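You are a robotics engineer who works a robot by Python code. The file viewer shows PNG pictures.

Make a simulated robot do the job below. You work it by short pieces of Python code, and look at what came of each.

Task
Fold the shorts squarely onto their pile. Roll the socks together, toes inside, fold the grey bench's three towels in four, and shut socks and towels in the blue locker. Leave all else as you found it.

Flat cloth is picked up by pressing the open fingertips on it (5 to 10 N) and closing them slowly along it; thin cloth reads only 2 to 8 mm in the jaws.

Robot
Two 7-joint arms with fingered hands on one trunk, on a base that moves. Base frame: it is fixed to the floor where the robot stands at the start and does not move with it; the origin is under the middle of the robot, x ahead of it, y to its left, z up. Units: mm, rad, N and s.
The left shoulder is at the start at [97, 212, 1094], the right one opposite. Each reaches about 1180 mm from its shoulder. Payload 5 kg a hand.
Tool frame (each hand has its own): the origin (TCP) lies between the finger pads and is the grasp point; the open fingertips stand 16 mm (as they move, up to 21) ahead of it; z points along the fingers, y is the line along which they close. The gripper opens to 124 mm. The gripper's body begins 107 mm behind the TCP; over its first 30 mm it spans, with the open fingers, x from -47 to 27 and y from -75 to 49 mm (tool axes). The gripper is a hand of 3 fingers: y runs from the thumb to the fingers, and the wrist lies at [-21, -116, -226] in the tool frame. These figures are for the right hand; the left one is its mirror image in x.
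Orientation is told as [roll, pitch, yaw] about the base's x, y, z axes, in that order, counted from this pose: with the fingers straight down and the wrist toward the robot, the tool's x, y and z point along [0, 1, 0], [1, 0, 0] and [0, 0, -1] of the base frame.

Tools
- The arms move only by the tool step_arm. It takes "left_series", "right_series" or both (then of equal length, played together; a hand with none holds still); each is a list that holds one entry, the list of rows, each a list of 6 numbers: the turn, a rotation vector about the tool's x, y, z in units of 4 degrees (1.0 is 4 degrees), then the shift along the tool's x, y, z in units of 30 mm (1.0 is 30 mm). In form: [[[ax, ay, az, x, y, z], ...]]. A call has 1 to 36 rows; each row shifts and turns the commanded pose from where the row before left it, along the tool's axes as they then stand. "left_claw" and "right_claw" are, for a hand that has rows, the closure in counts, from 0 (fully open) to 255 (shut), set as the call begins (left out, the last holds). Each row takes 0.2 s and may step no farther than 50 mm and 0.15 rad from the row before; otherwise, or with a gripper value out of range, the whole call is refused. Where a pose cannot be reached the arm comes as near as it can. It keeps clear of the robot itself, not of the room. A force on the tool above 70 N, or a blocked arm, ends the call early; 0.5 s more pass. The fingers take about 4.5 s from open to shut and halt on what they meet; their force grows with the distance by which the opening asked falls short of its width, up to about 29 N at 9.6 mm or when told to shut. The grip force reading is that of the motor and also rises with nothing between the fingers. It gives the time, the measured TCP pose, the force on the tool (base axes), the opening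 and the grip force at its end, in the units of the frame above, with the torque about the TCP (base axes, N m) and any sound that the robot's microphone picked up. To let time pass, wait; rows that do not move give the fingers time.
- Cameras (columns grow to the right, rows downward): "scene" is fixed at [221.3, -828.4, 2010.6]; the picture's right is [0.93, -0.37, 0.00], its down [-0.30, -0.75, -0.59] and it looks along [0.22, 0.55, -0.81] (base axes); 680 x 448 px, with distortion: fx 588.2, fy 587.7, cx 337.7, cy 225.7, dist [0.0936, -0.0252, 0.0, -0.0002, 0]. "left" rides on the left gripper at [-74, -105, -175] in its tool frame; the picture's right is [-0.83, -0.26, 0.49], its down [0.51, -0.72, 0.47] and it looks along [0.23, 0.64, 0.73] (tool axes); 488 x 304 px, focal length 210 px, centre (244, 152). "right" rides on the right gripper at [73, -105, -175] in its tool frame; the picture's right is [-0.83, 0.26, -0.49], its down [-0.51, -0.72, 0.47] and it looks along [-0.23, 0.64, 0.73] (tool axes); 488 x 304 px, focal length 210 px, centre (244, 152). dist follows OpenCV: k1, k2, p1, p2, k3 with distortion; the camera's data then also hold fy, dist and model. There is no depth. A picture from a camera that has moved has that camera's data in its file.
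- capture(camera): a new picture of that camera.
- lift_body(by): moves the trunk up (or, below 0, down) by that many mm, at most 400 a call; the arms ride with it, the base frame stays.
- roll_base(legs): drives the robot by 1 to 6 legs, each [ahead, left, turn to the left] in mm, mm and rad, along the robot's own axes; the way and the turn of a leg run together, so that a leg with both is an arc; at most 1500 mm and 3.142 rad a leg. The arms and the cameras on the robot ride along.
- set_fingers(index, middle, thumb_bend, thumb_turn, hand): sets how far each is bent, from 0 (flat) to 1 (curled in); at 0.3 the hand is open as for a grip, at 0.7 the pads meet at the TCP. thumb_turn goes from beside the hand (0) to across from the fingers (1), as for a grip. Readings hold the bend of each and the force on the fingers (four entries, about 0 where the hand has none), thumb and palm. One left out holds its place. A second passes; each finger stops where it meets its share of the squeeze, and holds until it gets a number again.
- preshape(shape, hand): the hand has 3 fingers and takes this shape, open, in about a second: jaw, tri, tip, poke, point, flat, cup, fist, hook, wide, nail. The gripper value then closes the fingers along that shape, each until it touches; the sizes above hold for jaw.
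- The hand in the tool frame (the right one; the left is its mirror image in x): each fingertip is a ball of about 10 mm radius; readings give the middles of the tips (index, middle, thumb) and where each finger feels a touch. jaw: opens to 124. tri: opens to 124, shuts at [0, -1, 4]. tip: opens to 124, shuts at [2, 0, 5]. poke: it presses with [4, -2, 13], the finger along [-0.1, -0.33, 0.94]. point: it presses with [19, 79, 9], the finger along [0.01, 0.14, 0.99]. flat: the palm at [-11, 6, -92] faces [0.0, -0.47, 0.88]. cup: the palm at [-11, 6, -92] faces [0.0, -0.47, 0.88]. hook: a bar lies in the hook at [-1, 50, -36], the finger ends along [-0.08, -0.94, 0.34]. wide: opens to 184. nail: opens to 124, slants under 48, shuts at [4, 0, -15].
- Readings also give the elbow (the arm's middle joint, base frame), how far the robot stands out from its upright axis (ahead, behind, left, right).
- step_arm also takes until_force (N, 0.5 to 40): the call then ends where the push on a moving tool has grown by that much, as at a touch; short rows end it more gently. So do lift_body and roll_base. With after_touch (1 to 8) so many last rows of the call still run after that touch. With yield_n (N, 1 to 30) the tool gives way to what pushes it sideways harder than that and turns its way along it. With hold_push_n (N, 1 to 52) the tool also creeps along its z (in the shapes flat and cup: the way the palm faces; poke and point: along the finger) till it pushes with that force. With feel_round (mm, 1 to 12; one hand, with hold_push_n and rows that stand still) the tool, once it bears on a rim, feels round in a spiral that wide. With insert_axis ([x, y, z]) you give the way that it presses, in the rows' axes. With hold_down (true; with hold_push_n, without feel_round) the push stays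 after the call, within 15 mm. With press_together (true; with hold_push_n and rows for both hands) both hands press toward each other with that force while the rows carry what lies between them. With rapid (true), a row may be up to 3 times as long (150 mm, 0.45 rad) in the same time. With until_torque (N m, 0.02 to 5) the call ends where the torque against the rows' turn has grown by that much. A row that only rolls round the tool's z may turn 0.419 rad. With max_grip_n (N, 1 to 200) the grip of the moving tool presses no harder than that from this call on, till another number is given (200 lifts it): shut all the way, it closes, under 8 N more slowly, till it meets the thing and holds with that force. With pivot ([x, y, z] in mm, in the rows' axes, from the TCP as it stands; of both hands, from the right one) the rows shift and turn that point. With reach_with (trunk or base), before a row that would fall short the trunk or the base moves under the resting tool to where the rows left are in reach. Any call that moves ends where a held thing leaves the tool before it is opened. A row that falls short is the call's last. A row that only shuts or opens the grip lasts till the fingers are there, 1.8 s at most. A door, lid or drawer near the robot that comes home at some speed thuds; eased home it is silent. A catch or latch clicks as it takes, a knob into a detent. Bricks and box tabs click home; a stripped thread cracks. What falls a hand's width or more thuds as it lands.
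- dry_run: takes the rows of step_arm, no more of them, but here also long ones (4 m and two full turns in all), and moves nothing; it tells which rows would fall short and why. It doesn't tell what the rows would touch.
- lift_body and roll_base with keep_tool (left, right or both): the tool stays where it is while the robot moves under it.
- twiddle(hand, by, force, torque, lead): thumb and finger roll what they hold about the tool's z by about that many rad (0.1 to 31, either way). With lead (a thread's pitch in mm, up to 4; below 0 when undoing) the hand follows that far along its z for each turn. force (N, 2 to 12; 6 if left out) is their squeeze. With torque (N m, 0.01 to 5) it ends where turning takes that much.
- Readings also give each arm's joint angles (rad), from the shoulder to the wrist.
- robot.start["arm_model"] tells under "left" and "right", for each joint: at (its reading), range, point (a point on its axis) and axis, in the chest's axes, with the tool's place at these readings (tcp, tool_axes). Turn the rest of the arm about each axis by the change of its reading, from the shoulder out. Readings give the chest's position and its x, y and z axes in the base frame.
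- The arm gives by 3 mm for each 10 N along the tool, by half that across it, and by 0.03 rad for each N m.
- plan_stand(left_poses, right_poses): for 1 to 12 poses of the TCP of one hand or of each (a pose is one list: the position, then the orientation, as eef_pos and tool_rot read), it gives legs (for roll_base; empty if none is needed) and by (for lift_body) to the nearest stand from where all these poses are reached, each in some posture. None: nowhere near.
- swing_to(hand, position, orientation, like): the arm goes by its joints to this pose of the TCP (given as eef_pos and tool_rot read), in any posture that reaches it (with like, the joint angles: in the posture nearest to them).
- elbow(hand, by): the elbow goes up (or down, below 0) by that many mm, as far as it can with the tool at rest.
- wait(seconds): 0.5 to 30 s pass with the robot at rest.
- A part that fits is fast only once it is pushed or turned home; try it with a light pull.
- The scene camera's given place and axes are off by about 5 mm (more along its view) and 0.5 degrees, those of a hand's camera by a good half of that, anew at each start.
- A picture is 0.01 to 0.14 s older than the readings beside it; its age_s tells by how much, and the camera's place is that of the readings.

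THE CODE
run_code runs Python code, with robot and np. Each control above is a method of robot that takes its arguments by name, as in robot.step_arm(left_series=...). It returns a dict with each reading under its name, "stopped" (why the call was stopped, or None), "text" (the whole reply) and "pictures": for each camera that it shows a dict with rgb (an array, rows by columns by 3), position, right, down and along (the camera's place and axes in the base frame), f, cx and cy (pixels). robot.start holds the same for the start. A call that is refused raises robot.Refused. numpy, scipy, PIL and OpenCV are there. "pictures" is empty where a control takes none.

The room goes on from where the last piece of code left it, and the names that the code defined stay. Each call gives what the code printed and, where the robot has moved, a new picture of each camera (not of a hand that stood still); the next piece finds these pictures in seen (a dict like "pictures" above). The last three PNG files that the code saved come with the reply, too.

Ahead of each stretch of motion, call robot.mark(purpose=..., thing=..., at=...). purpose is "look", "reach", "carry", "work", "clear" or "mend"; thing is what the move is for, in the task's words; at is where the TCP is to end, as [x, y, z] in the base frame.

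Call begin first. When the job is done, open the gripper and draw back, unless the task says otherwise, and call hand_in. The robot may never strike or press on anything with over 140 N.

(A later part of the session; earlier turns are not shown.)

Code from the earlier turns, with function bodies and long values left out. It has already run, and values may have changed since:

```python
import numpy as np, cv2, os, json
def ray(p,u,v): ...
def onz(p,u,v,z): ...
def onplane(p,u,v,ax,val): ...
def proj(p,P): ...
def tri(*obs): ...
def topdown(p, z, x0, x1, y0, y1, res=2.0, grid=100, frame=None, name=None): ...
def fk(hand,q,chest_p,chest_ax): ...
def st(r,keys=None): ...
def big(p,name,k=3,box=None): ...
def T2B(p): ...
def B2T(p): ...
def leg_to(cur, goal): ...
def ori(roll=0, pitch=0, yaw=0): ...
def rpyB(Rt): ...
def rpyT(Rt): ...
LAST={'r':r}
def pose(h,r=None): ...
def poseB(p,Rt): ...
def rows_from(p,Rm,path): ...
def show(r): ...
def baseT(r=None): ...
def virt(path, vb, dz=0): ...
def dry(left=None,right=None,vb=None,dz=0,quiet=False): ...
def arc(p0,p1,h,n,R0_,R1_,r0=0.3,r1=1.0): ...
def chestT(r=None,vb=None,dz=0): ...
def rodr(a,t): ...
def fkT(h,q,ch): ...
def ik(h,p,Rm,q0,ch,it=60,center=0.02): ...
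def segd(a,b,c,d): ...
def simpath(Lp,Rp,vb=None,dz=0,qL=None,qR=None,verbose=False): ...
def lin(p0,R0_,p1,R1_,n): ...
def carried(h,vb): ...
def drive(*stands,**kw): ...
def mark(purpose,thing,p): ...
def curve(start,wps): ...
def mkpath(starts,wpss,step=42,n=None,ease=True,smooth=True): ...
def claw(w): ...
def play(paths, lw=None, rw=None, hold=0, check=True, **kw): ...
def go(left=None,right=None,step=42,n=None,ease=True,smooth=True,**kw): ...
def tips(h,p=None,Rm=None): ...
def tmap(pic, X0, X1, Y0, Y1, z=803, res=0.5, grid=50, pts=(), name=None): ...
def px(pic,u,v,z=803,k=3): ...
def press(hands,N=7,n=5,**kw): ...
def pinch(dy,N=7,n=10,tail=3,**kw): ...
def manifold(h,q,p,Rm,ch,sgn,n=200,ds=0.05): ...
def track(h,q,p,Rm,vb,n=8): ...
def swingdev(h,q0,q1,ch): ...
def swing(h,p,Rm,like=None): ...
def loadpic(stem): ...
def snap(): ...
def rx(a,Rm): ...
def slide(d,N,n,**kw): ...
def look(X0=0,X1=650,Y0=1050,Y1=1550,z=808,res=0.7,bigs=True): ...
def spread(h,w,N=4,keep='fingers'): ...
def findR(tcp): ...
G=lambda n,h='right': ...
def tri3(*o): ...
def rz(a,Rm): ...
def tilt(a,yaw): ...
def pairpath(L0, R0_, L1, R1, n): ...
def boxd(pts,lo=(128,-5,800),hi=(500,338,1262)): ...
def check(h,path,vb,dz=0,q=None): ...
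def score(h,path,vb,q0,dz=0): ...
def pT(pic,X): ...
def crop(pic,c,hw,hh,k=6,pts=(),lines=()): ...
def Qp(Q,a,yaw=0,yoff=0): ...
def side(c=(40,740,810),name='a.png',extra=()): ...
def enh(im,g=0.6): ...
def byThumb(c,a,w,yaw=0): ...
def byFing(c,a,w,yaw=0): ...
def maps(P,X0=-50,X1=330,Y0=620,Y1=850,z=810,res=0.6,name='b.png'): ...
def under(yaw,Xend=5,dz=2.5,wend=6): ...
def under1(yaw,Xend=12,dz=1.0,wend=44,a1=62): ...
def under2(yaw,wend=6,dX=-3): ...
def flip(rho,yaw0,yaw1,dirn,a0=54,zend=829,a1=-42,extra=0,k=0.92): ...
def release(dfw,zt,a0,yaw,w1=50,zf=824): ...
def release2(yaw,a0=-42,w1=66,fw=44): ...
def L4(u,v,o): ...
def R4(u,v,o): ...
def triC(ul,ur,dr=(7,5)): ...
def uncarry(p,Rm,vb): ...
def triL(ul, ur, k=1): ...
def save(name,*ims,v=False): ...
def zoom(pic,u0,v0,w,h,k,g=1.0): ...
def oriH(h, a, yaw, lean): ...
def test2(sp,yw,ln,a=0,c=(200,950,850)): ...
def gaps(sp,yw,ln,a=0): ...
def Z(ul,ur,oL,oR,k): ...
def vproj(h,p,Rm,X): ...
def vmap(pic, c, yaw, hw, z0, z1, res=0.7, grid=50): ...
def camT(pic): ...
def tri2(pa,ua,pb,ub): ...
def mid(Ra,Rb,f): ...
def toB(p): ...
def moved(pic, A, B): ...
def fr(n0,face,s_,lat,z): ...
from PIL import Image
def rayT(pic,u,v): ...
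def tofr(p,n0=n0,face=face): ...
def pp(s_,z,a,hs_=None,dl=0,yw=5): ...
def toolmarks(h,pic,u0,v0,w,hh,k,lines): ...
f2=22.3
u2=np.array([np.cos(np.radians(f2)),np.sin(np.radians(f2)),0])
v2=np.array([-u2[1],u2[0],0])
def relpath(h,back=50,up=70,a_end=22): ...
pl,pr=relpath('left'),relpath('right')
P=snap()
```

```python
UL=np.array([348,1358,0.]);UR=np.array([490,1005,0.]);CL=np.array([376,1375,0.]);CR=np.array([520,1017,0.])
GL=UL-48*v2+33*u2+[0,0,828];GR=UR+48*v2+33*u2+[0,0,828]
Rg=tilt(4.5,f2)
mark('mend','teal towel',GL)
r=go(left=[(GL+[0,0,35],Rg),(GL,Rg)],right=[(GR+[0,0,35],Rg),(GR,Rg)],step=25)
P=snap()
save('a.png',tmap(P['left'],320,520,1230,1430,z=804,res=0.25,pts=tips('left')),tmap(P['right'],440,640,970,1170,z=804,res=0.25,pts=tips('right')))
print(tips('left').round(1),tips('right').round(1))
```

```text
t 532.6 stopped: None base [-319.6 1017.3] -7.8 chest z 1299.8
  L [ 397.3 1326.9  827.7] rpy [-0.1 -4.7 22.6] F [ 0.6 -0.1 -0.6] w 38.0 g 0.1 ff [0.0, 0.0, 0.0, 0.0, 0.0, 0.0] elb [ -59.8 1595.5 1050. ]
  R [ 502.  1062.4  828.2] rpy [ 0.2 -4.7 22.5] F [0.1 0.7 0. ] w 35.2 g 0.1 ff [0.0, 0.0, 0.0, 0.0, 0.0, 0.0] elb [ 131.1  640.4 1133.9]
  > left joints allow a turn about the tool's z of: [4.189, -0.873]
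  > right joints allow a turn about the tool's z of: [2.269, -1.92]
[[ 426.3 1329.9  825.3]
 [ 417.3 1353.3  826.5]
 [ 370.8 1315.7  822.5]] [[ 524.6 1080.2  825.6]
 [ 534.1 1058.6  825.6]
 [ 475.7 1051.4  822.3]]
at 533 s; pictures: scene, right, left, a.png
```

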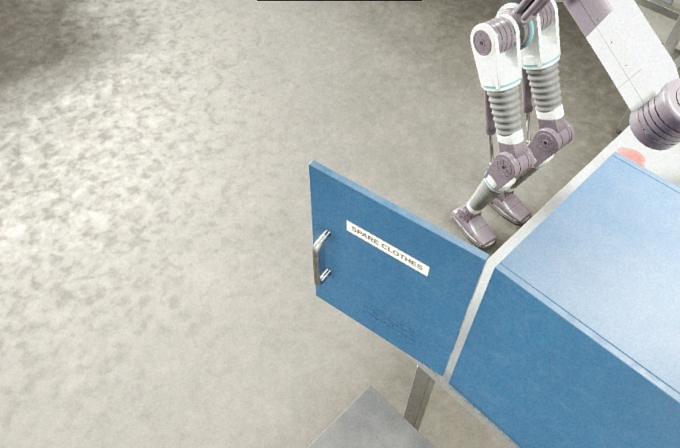

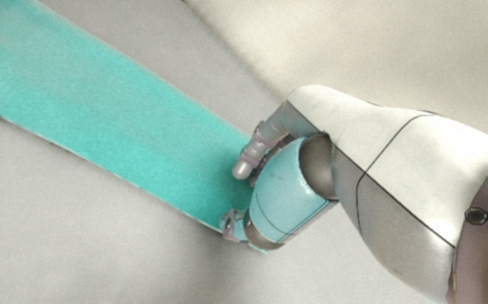

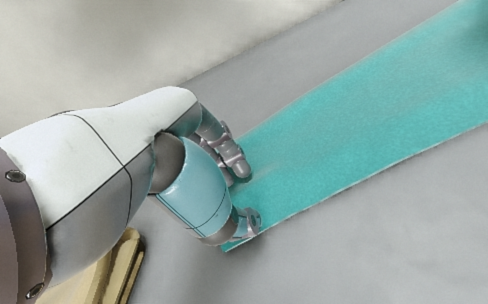

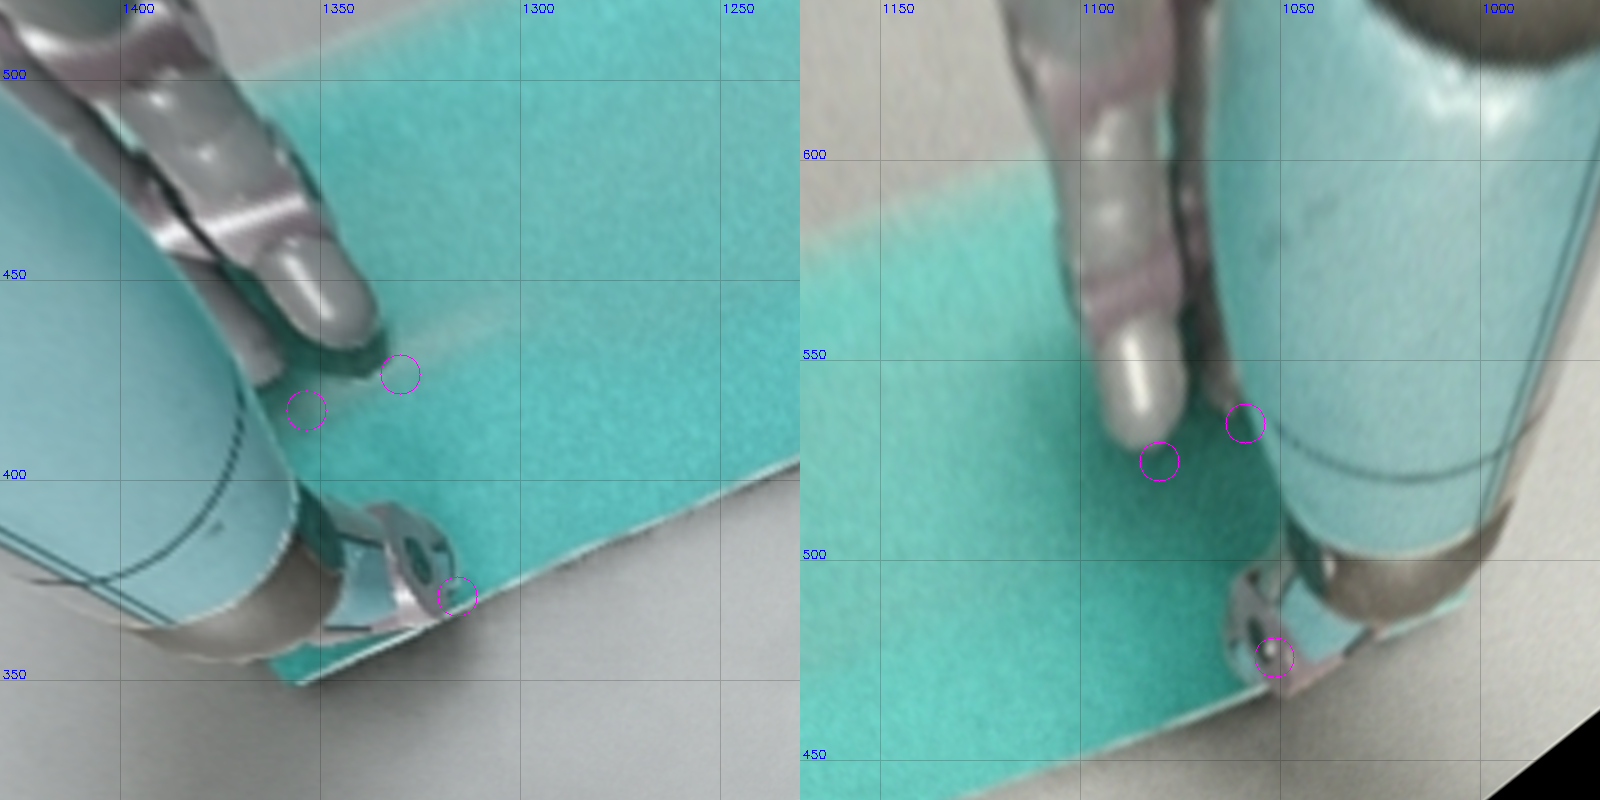

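```python
r=press(['left','right'],N=6,n=5)
r=pinch({'left':15,'right':14},N=6,n=6,tail=4)
P=snap()
save('a.png',zoom(P['left'],200,110,200,160,5),zoom(P['right'],88,110,200,160,5))
```

```text
t 534.1 stopped: None base [-319.7 1017.2] -7.8 chest z 1299.9
  L [ 398.4 1326.8  818.3] rpy [-0.2 -4.8 22.5] F [1.2 0.3 5.9] w 33.2 g 2.2 ff [0.0, 0.1, 0.0, 0.0, 0.0, 0.0] elb [ -62.  1592.9 1045.1]
  R [ 503.3 1062.4  820.1] rpy [ 0.2 -4.7 22.5] F [0.6 0.8 5. ] w 36.4 g 0.1 ff [0.0, 0.0, 0.0, 0.0, 0.0, 0.0] elb [ 130.5  644.3 1129.1]
  > left joints allow a turn about the tool's z of: [4.189, -0.873]
  > right joints allow a turn about the tool's z of: [2.269, -1.745]
t 536.6 stopped: None base [-319.6 1017.3] -7.8 chest z 1299.8
  L [ 411.9 1332.2  818.7] rpy [-0.2 -4.9 22.6] F [-0.7 -0.   5.9] w 6.0 g 29.1 ff [0.1, 0.0, 0.0, 0.1, 0.0, 0.0] elb [ -56.  1589.3 1042.9]
  R [ 515.5 1068.   820.6] rpy [ 0.2 -4.8 22.5] F [-0.7 -0.   5.2] w 0.0 g 28.9 ff [0.1, 0.1, 0.0, 0.0, 0.0, 0.0] elb [ 134.1  655.6 1129.1]
  > left joints allow a turn about the tool's z of: [4.014, -1.745]
  > right joints allow a turn about the tool's z of: [2.094, -1.745]
at 537 s; pictures: scene, right, left, a.png
```

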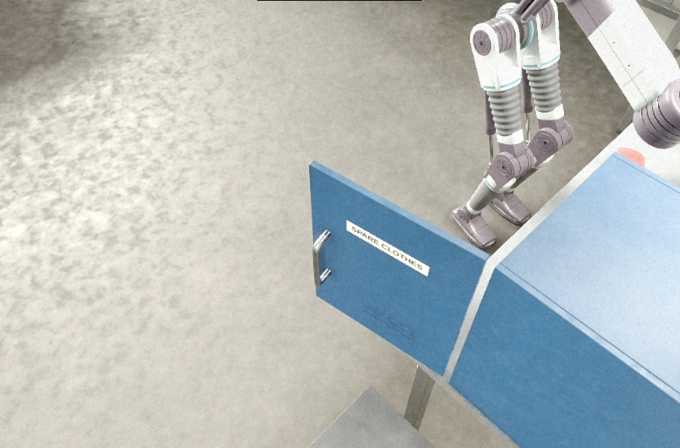

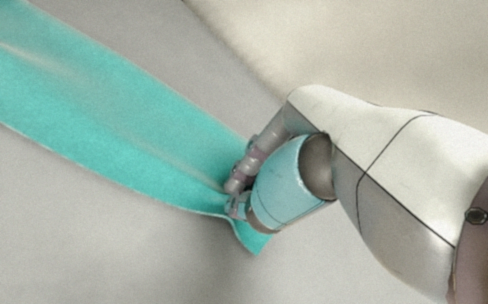

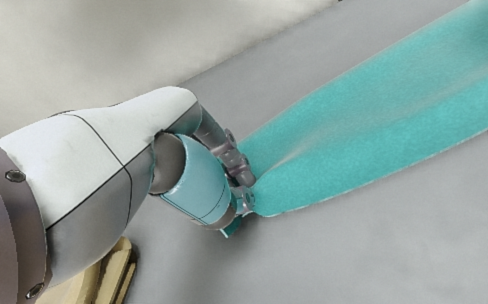

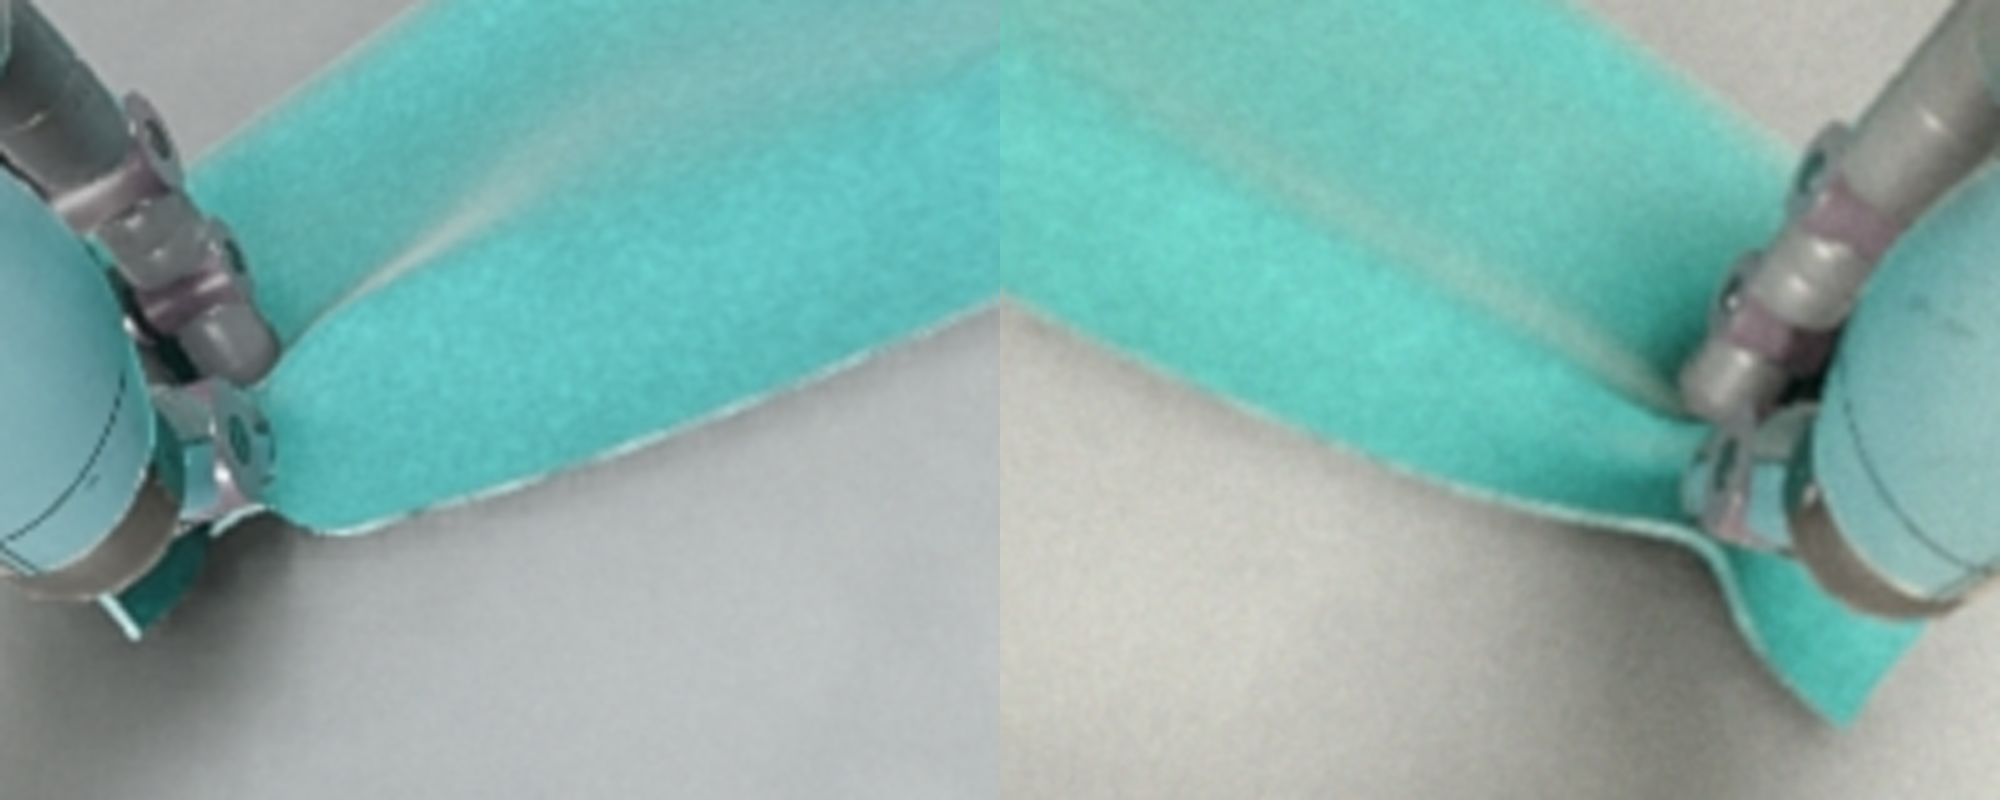

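```python
PL0=pose('left')[0].copy();PR0=pose('right')[0].copy()
def two(ds,z,a=4.5,dl=0): return ((np.r_[PL0[:2],z]+u2*ds+v2*dl,tilt(a,f2)),(np.r_[PR0[:2],z]+u2*ds+v2*dl,tilt(a,f2)))
W=[two(3,835),two(22,872)]
r=go(left=[w[0] for w in W],right=[w[1] for w in W],step=12)
P=snap()
save('a.png',zoom(P['left'],200,110,200,194,5),zoom(P['right'],88,110,200,194,5))
```

```text
t 538.6 stopped: None base [-319.7 1017.2] -7.8 chest z 1300.0
  L [ 433.5 1340.5  868.4] rpy [ 0.  -4.2 22. ] F [ 1.8 -3.2 -0.6] w 1.2 g 29.2 ff [0.1, 0.0, 0.0, 0.1, 0.0, 0.0] elb [ -39.2 1590.  1058. ]
  R [ 536.3 1077.3  868.9] rpy [ 0.1 -4.2 22.5] F [-0.8  3.8 -0.8] w 0.0 g 29.0 ff [0.0, 0.0, 0.0, 0.0, 0.0, 0.0] elb [ 147.6  667.4 1157.1]
  > left joints allow a turn about the tool's z of: [4.014, -0.873]
  > right joints allow a turn about the tool's z of: [2.094, -1.571]
at 540 s; pictures: scene, right, left, a.png
```

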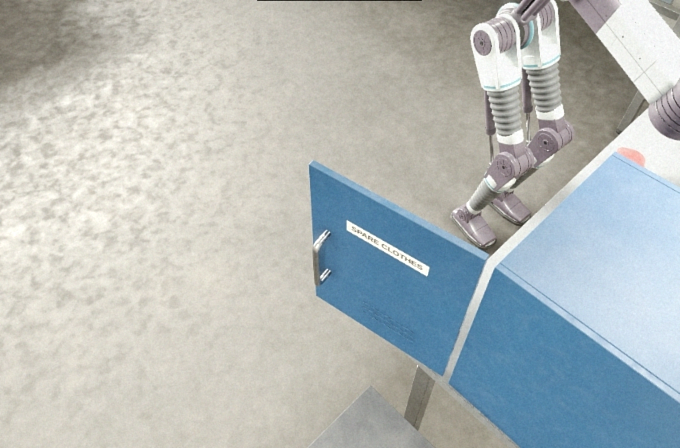

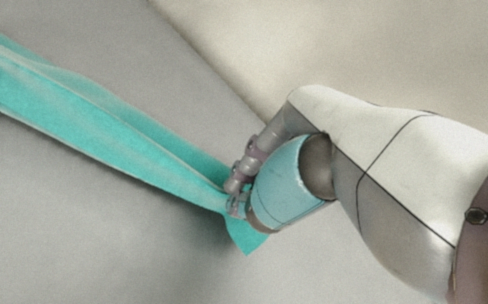

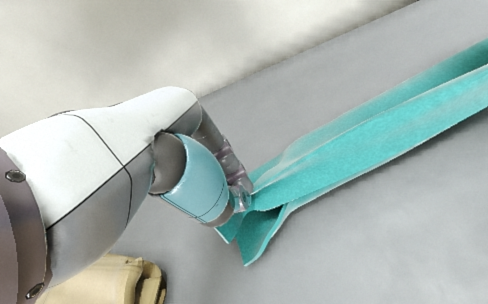

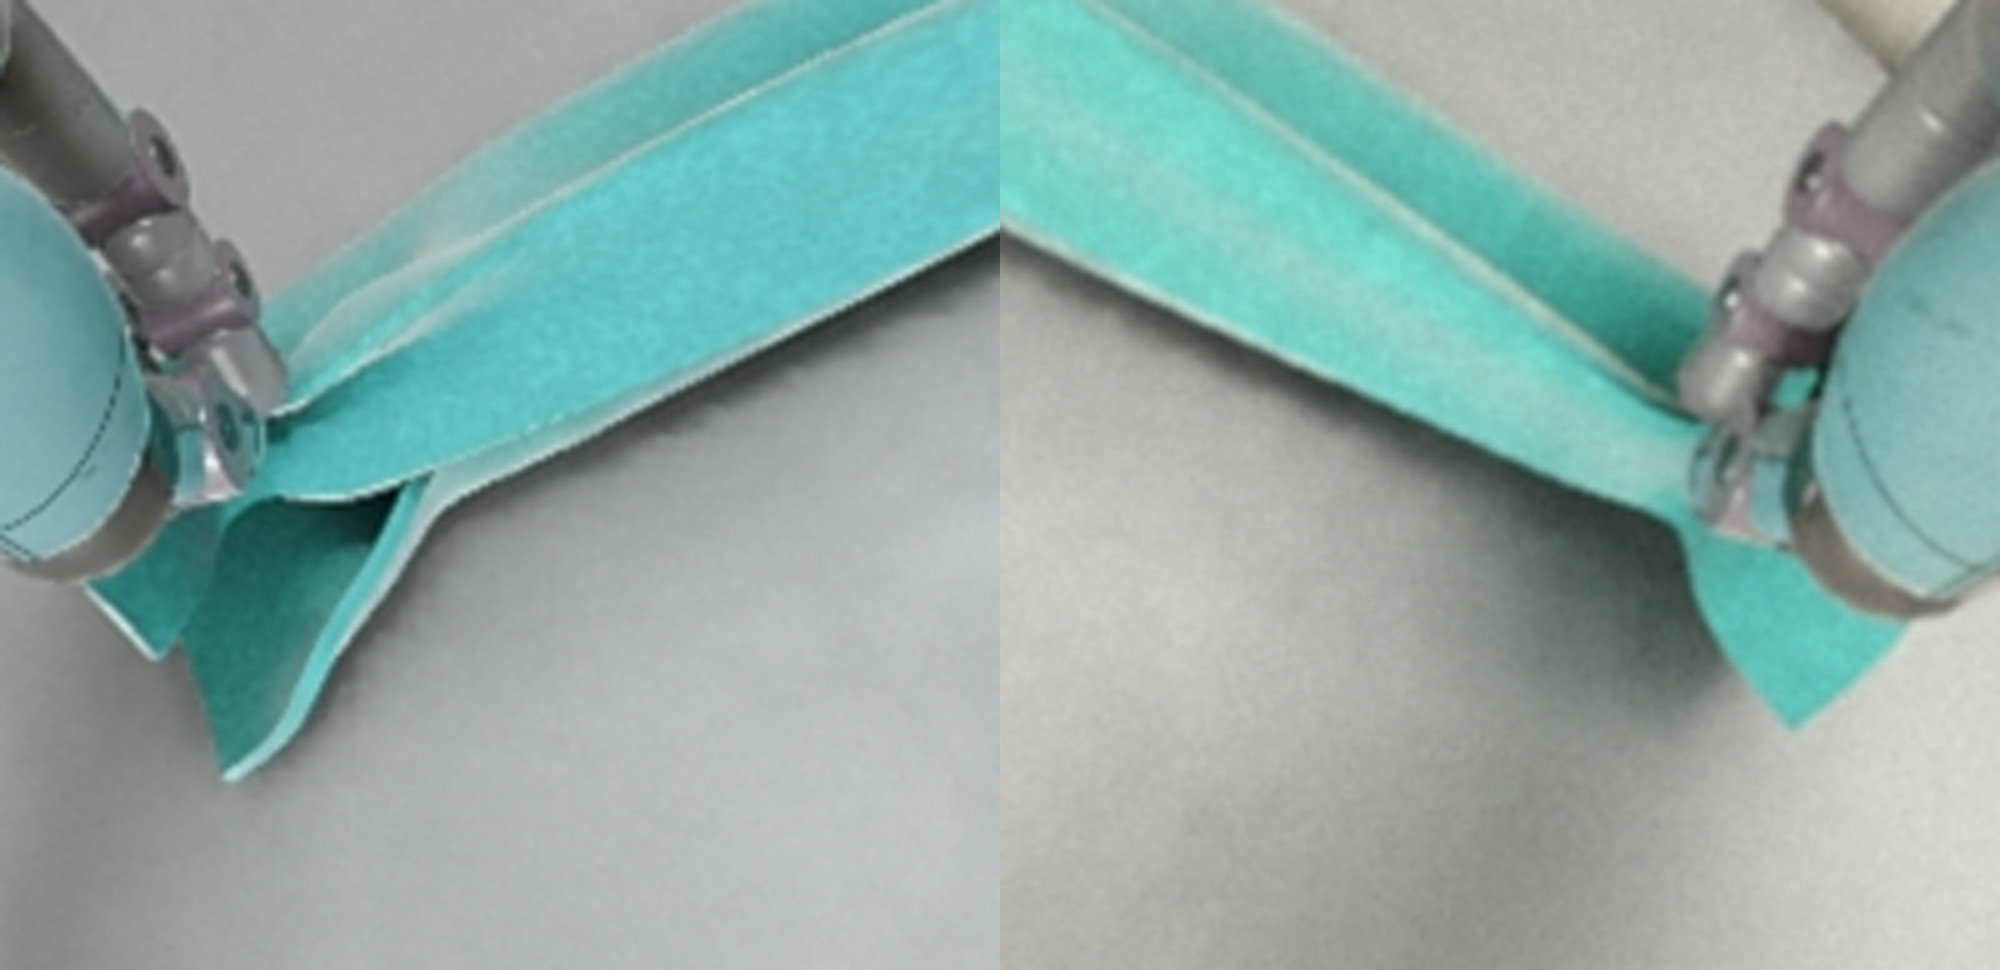

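```python
maps(P,300,720,950,1480,804,0.6,'b.png')
save('a.png',enh(zoom(P['left'],330,30,158,170,6),0.8),enh(zoom(P['right'],0,30,158,170,6),0.8))
print(px(P['left'],246,266,803,1))
print(LAST['r']['right_fingertips'],LAST['r']['left_fingertips'])
```

```text
[ 377.5 1368.1  803. ]
[[9.2, 5.6, 4.4], [-15.2, 4.1, 3.1], [1.1, -10.7, 3.4]] [[-9.7, 5.6, 3.2], [15.7, 9.8, 4.4], [1.3, -3.8, 1.4]]
at 540 s; pictures: b.png, a.png
```

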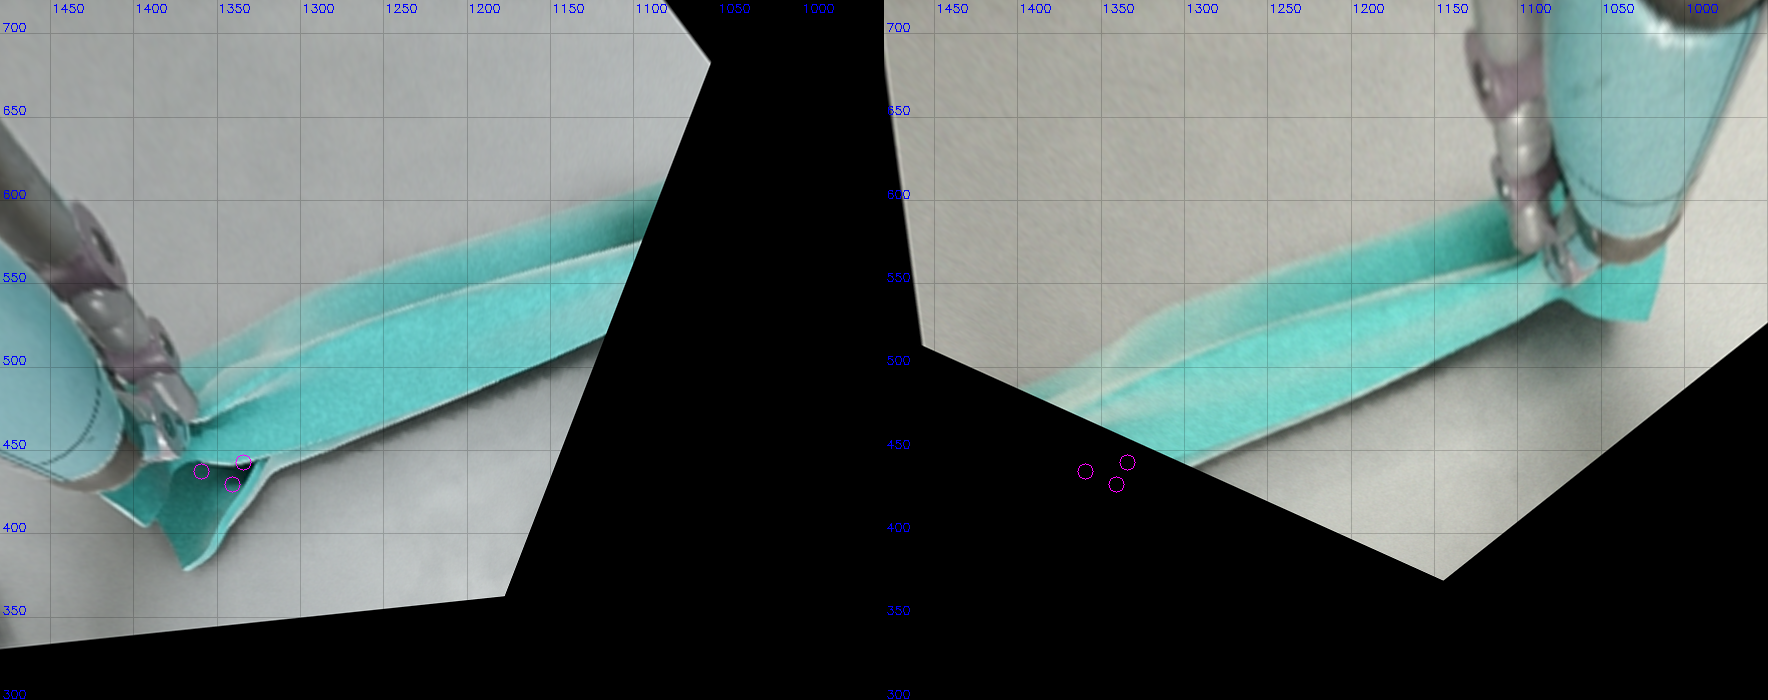

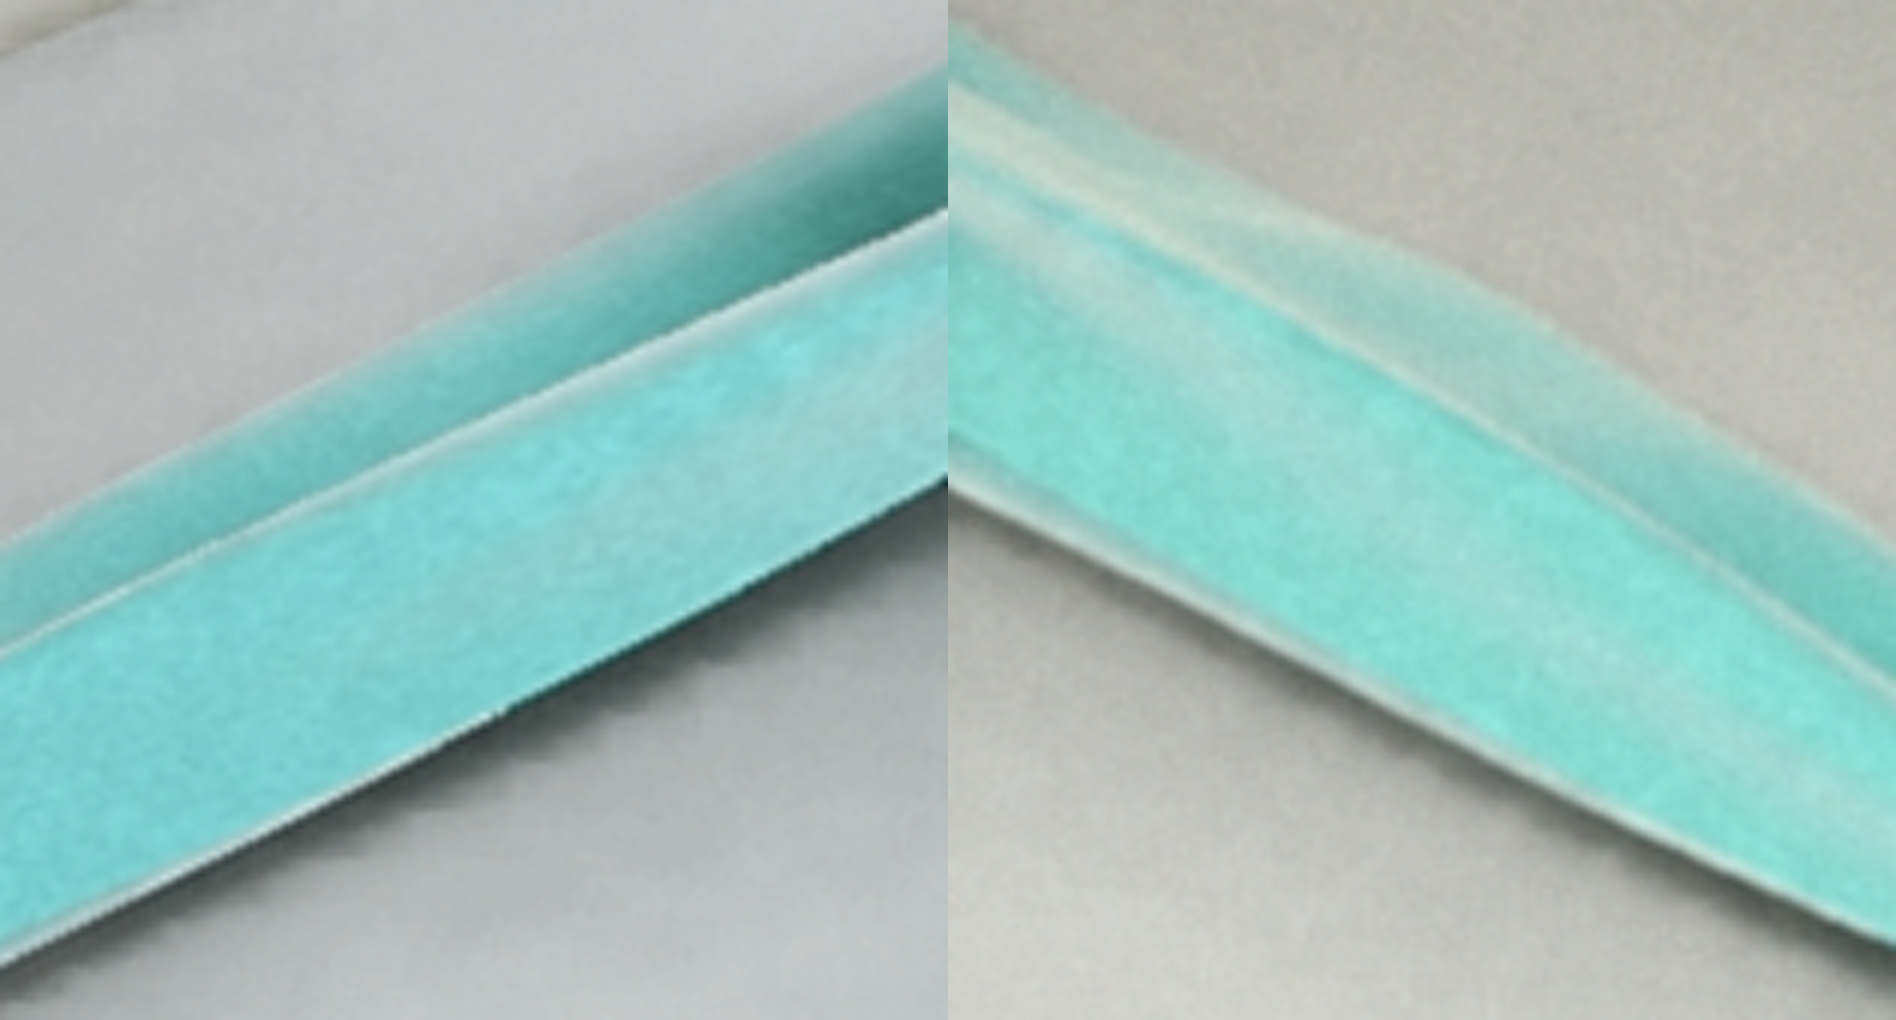

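```python
def two(ds,z,a=4.5,dl=0,sq=3): return ((np.r_[PL0[:2],z]+u2*ds+v2*(dl-sq),tilt(a,f2)),(np.r_[PR0[:2],z]+u2*ds+v2*(dl+sq),tilt(a,f2)))
W=[two(45,900),two(80,915)]
r=go(left=[w[0] for w in W],right=[w[1] for w in W],step=14)
P=snap()
save('a.png',zoom(P['left'],200,50,288,254,3),zoom(P['right'],0,50,288,254,3))
maps(P,300,720,950,1480,804,0.6,'b.png')
```

```text
t 541.6 stopped: None base [-319.7 1017.2] -7.8 chest z 1299.9
  L [ 485.8 1359.2  915.1] rpy [ 0.1 -4.6 22.4] F [ 1.4 -2.7 -0.7] w 0.0 g 28.4 ff [0.1, 0.1, 0.0, 0.1, 0.1, 0.0] elb [  -5.8 1577.3 1069. ]
  R [ 588.4 1100.3  915.1] rpy [-0.2 -4.3 22. ] F [-1.1  3.5 -1.1] w 0.0 g 28.8 ff [0.0, 0.0, 0.1, 0.1, 0.0, 0.0] elb [ 167.   716.7 1183.9]
  > left joints allow a turn about the tool's z of: [3.84, -0.873]
  > right joints allow a turn about the tool's z of: [1.571, -1.222]
at 542 s; pictures: scene, right, left, a.png, b.png
```

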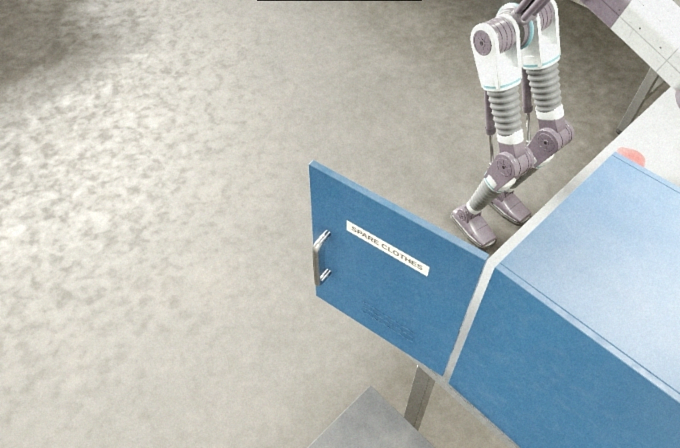

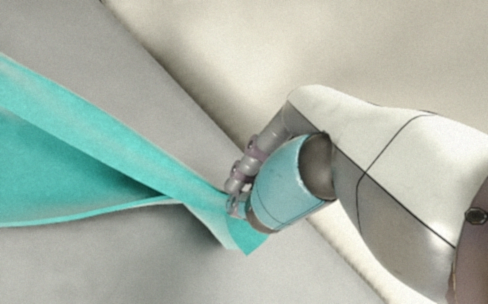

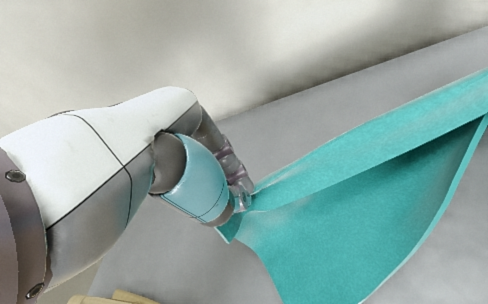

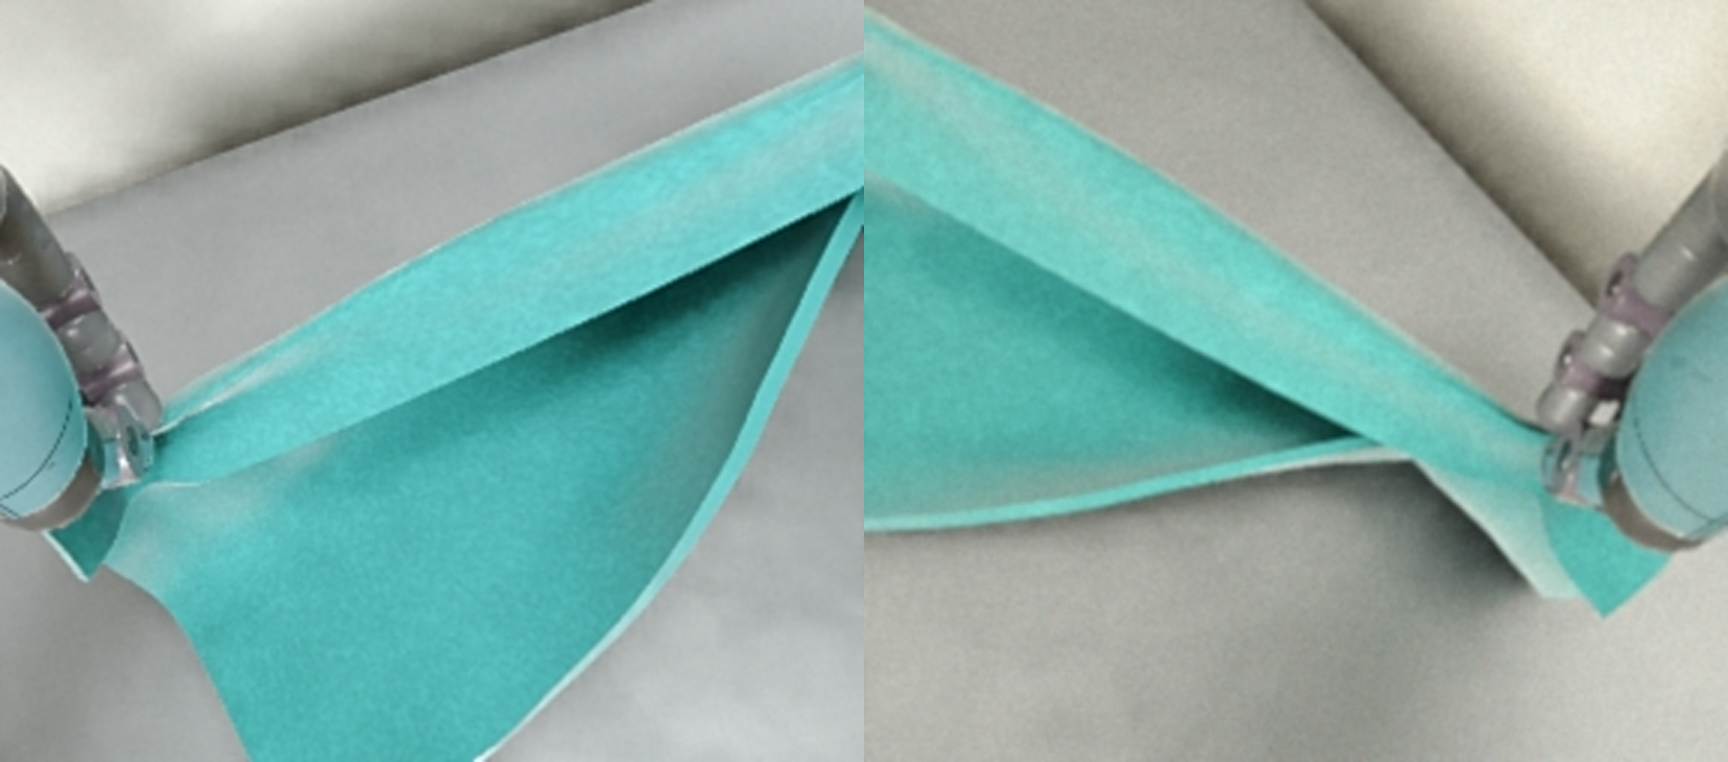

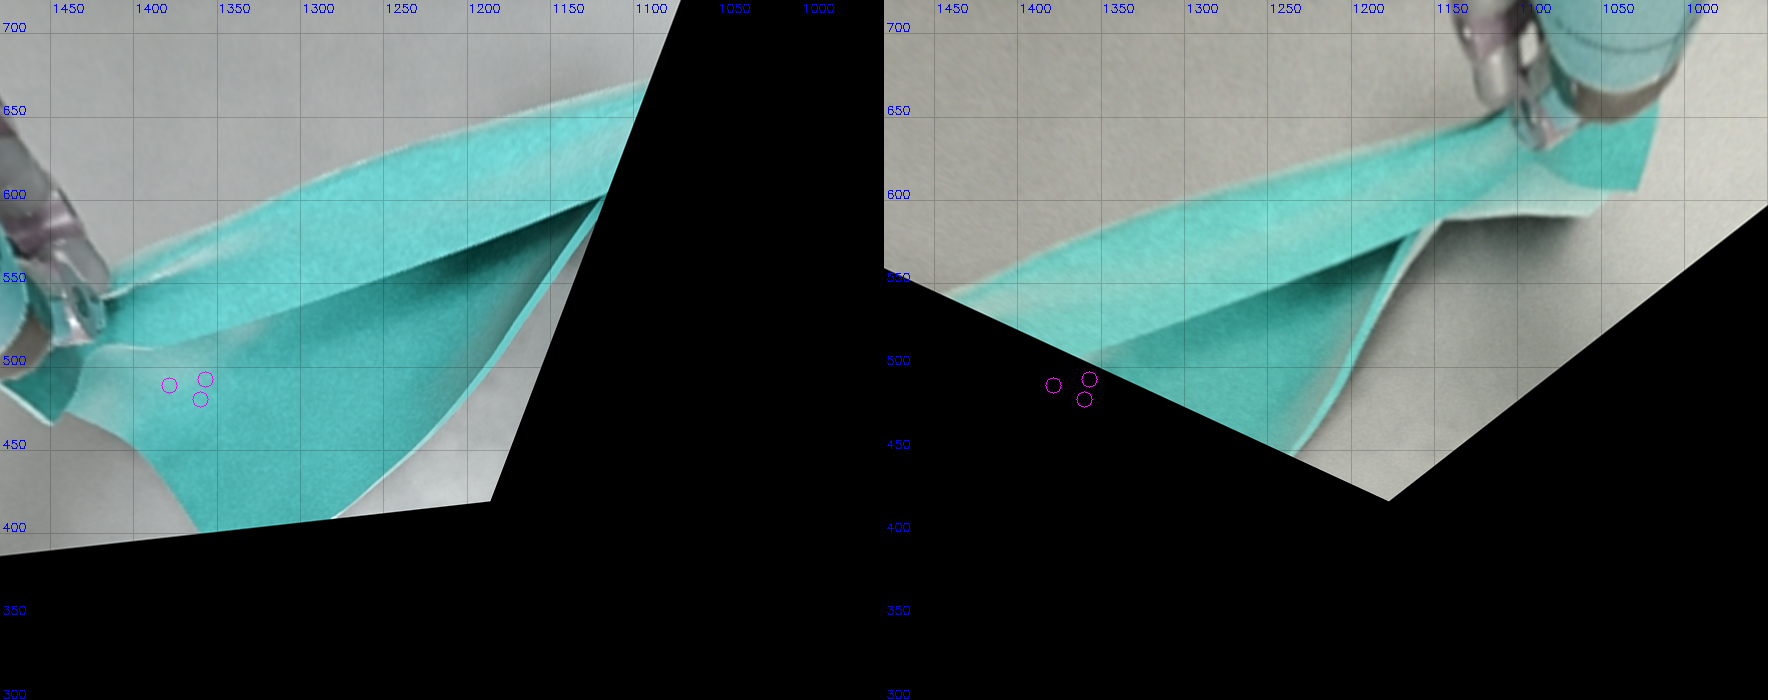

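```python
W=[two(42,893),two(14,860),two(0,836,sq=2),two(0,823,sq=1)]
WL=[w[0] for w in W[:3]]+[two(0,833,sq=2)[0]]
mark('mend','teal towel',W[-1][1][0])
r=go(left=WL,right=[w[1] for w in W],step=16)
p,Rm=pose('right')
path=[(p-u2*d+[0,0,dz],Rm) for d,dz in ((0,0),(2,0),(5,0),(8,0.5),(11,1.5),(14,3),(18,6),(23,9),(27,10))]
r=play({'right':path},rw=30)
P=snap()
save('a.png',zoom(P['left'],200,50,288,254,3),zoom(P['right'],0,50,288,254,3))
maps(P,300,720,950,1480,804,0.6,'b.png')
print(tips('right').round(1))
```

```text
t 544.3 stopped: None base [-319.6 1017.1] -7.8 chest z 1300.0
  L [ 413.  1330.   833.2] rpy [ 0.  -4.6 22.4] F [ 2.1 -3.5 -0.2] w 0.0 g 29.2 ff [0.0, 0.0, 0.0, 0.0, 0.0, 0.0] elb [ -52.7 1590.2 1047. ]
  R [ 515.8 1069.1  824.2] rpy [-0.1 -4.8 22.4] F [-1.   3.4  2.2] w 0.0 g 29.3 ff [0.1, 0.0, 0.0, 0.1, 0.0, 0.1] elb [ 134.9  655.2 1131.2]
  > left joints allow a turn about the tool's z of: [4.014, -0.873]
  > right joints allow a turn about the tool's z of: [2.094, -1.745]
t 547.7 stopped: None base [-319.7 1017.2] -7.8 chest z 1299.9
  L [ 413.4 1331.1  833.4] rpy [ 0.1 -4.6 22.5] F [ 0.4 -0.1  0. ] w 0.0 g 29.2 ff [0.0, 0.0, 0.0, 0.0, 0.0, 0.0] elb [ -52.7 1590.2 1047. ]
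  R [ 490.9 1058.   832. ] rpy [-0.2 -4.8 22.4] F [-0.1  0.4 -0.8] w 29.0 g 0.1 ff [0.1, 0.0, 0.0, 0.0, 0.1, 0.0] elb [ 125.1  631.2 1129.9]
  > right joints allow a turn about the tool's z of: [2.443, -2.094]
[[ 511.6 1075.7  829. ]
 [ 520.8 1053.7  829.6]
 [ 467.5 1047.9  826.3]]
at 548 s; pictures: scene, right, left, a.png, b.png
```

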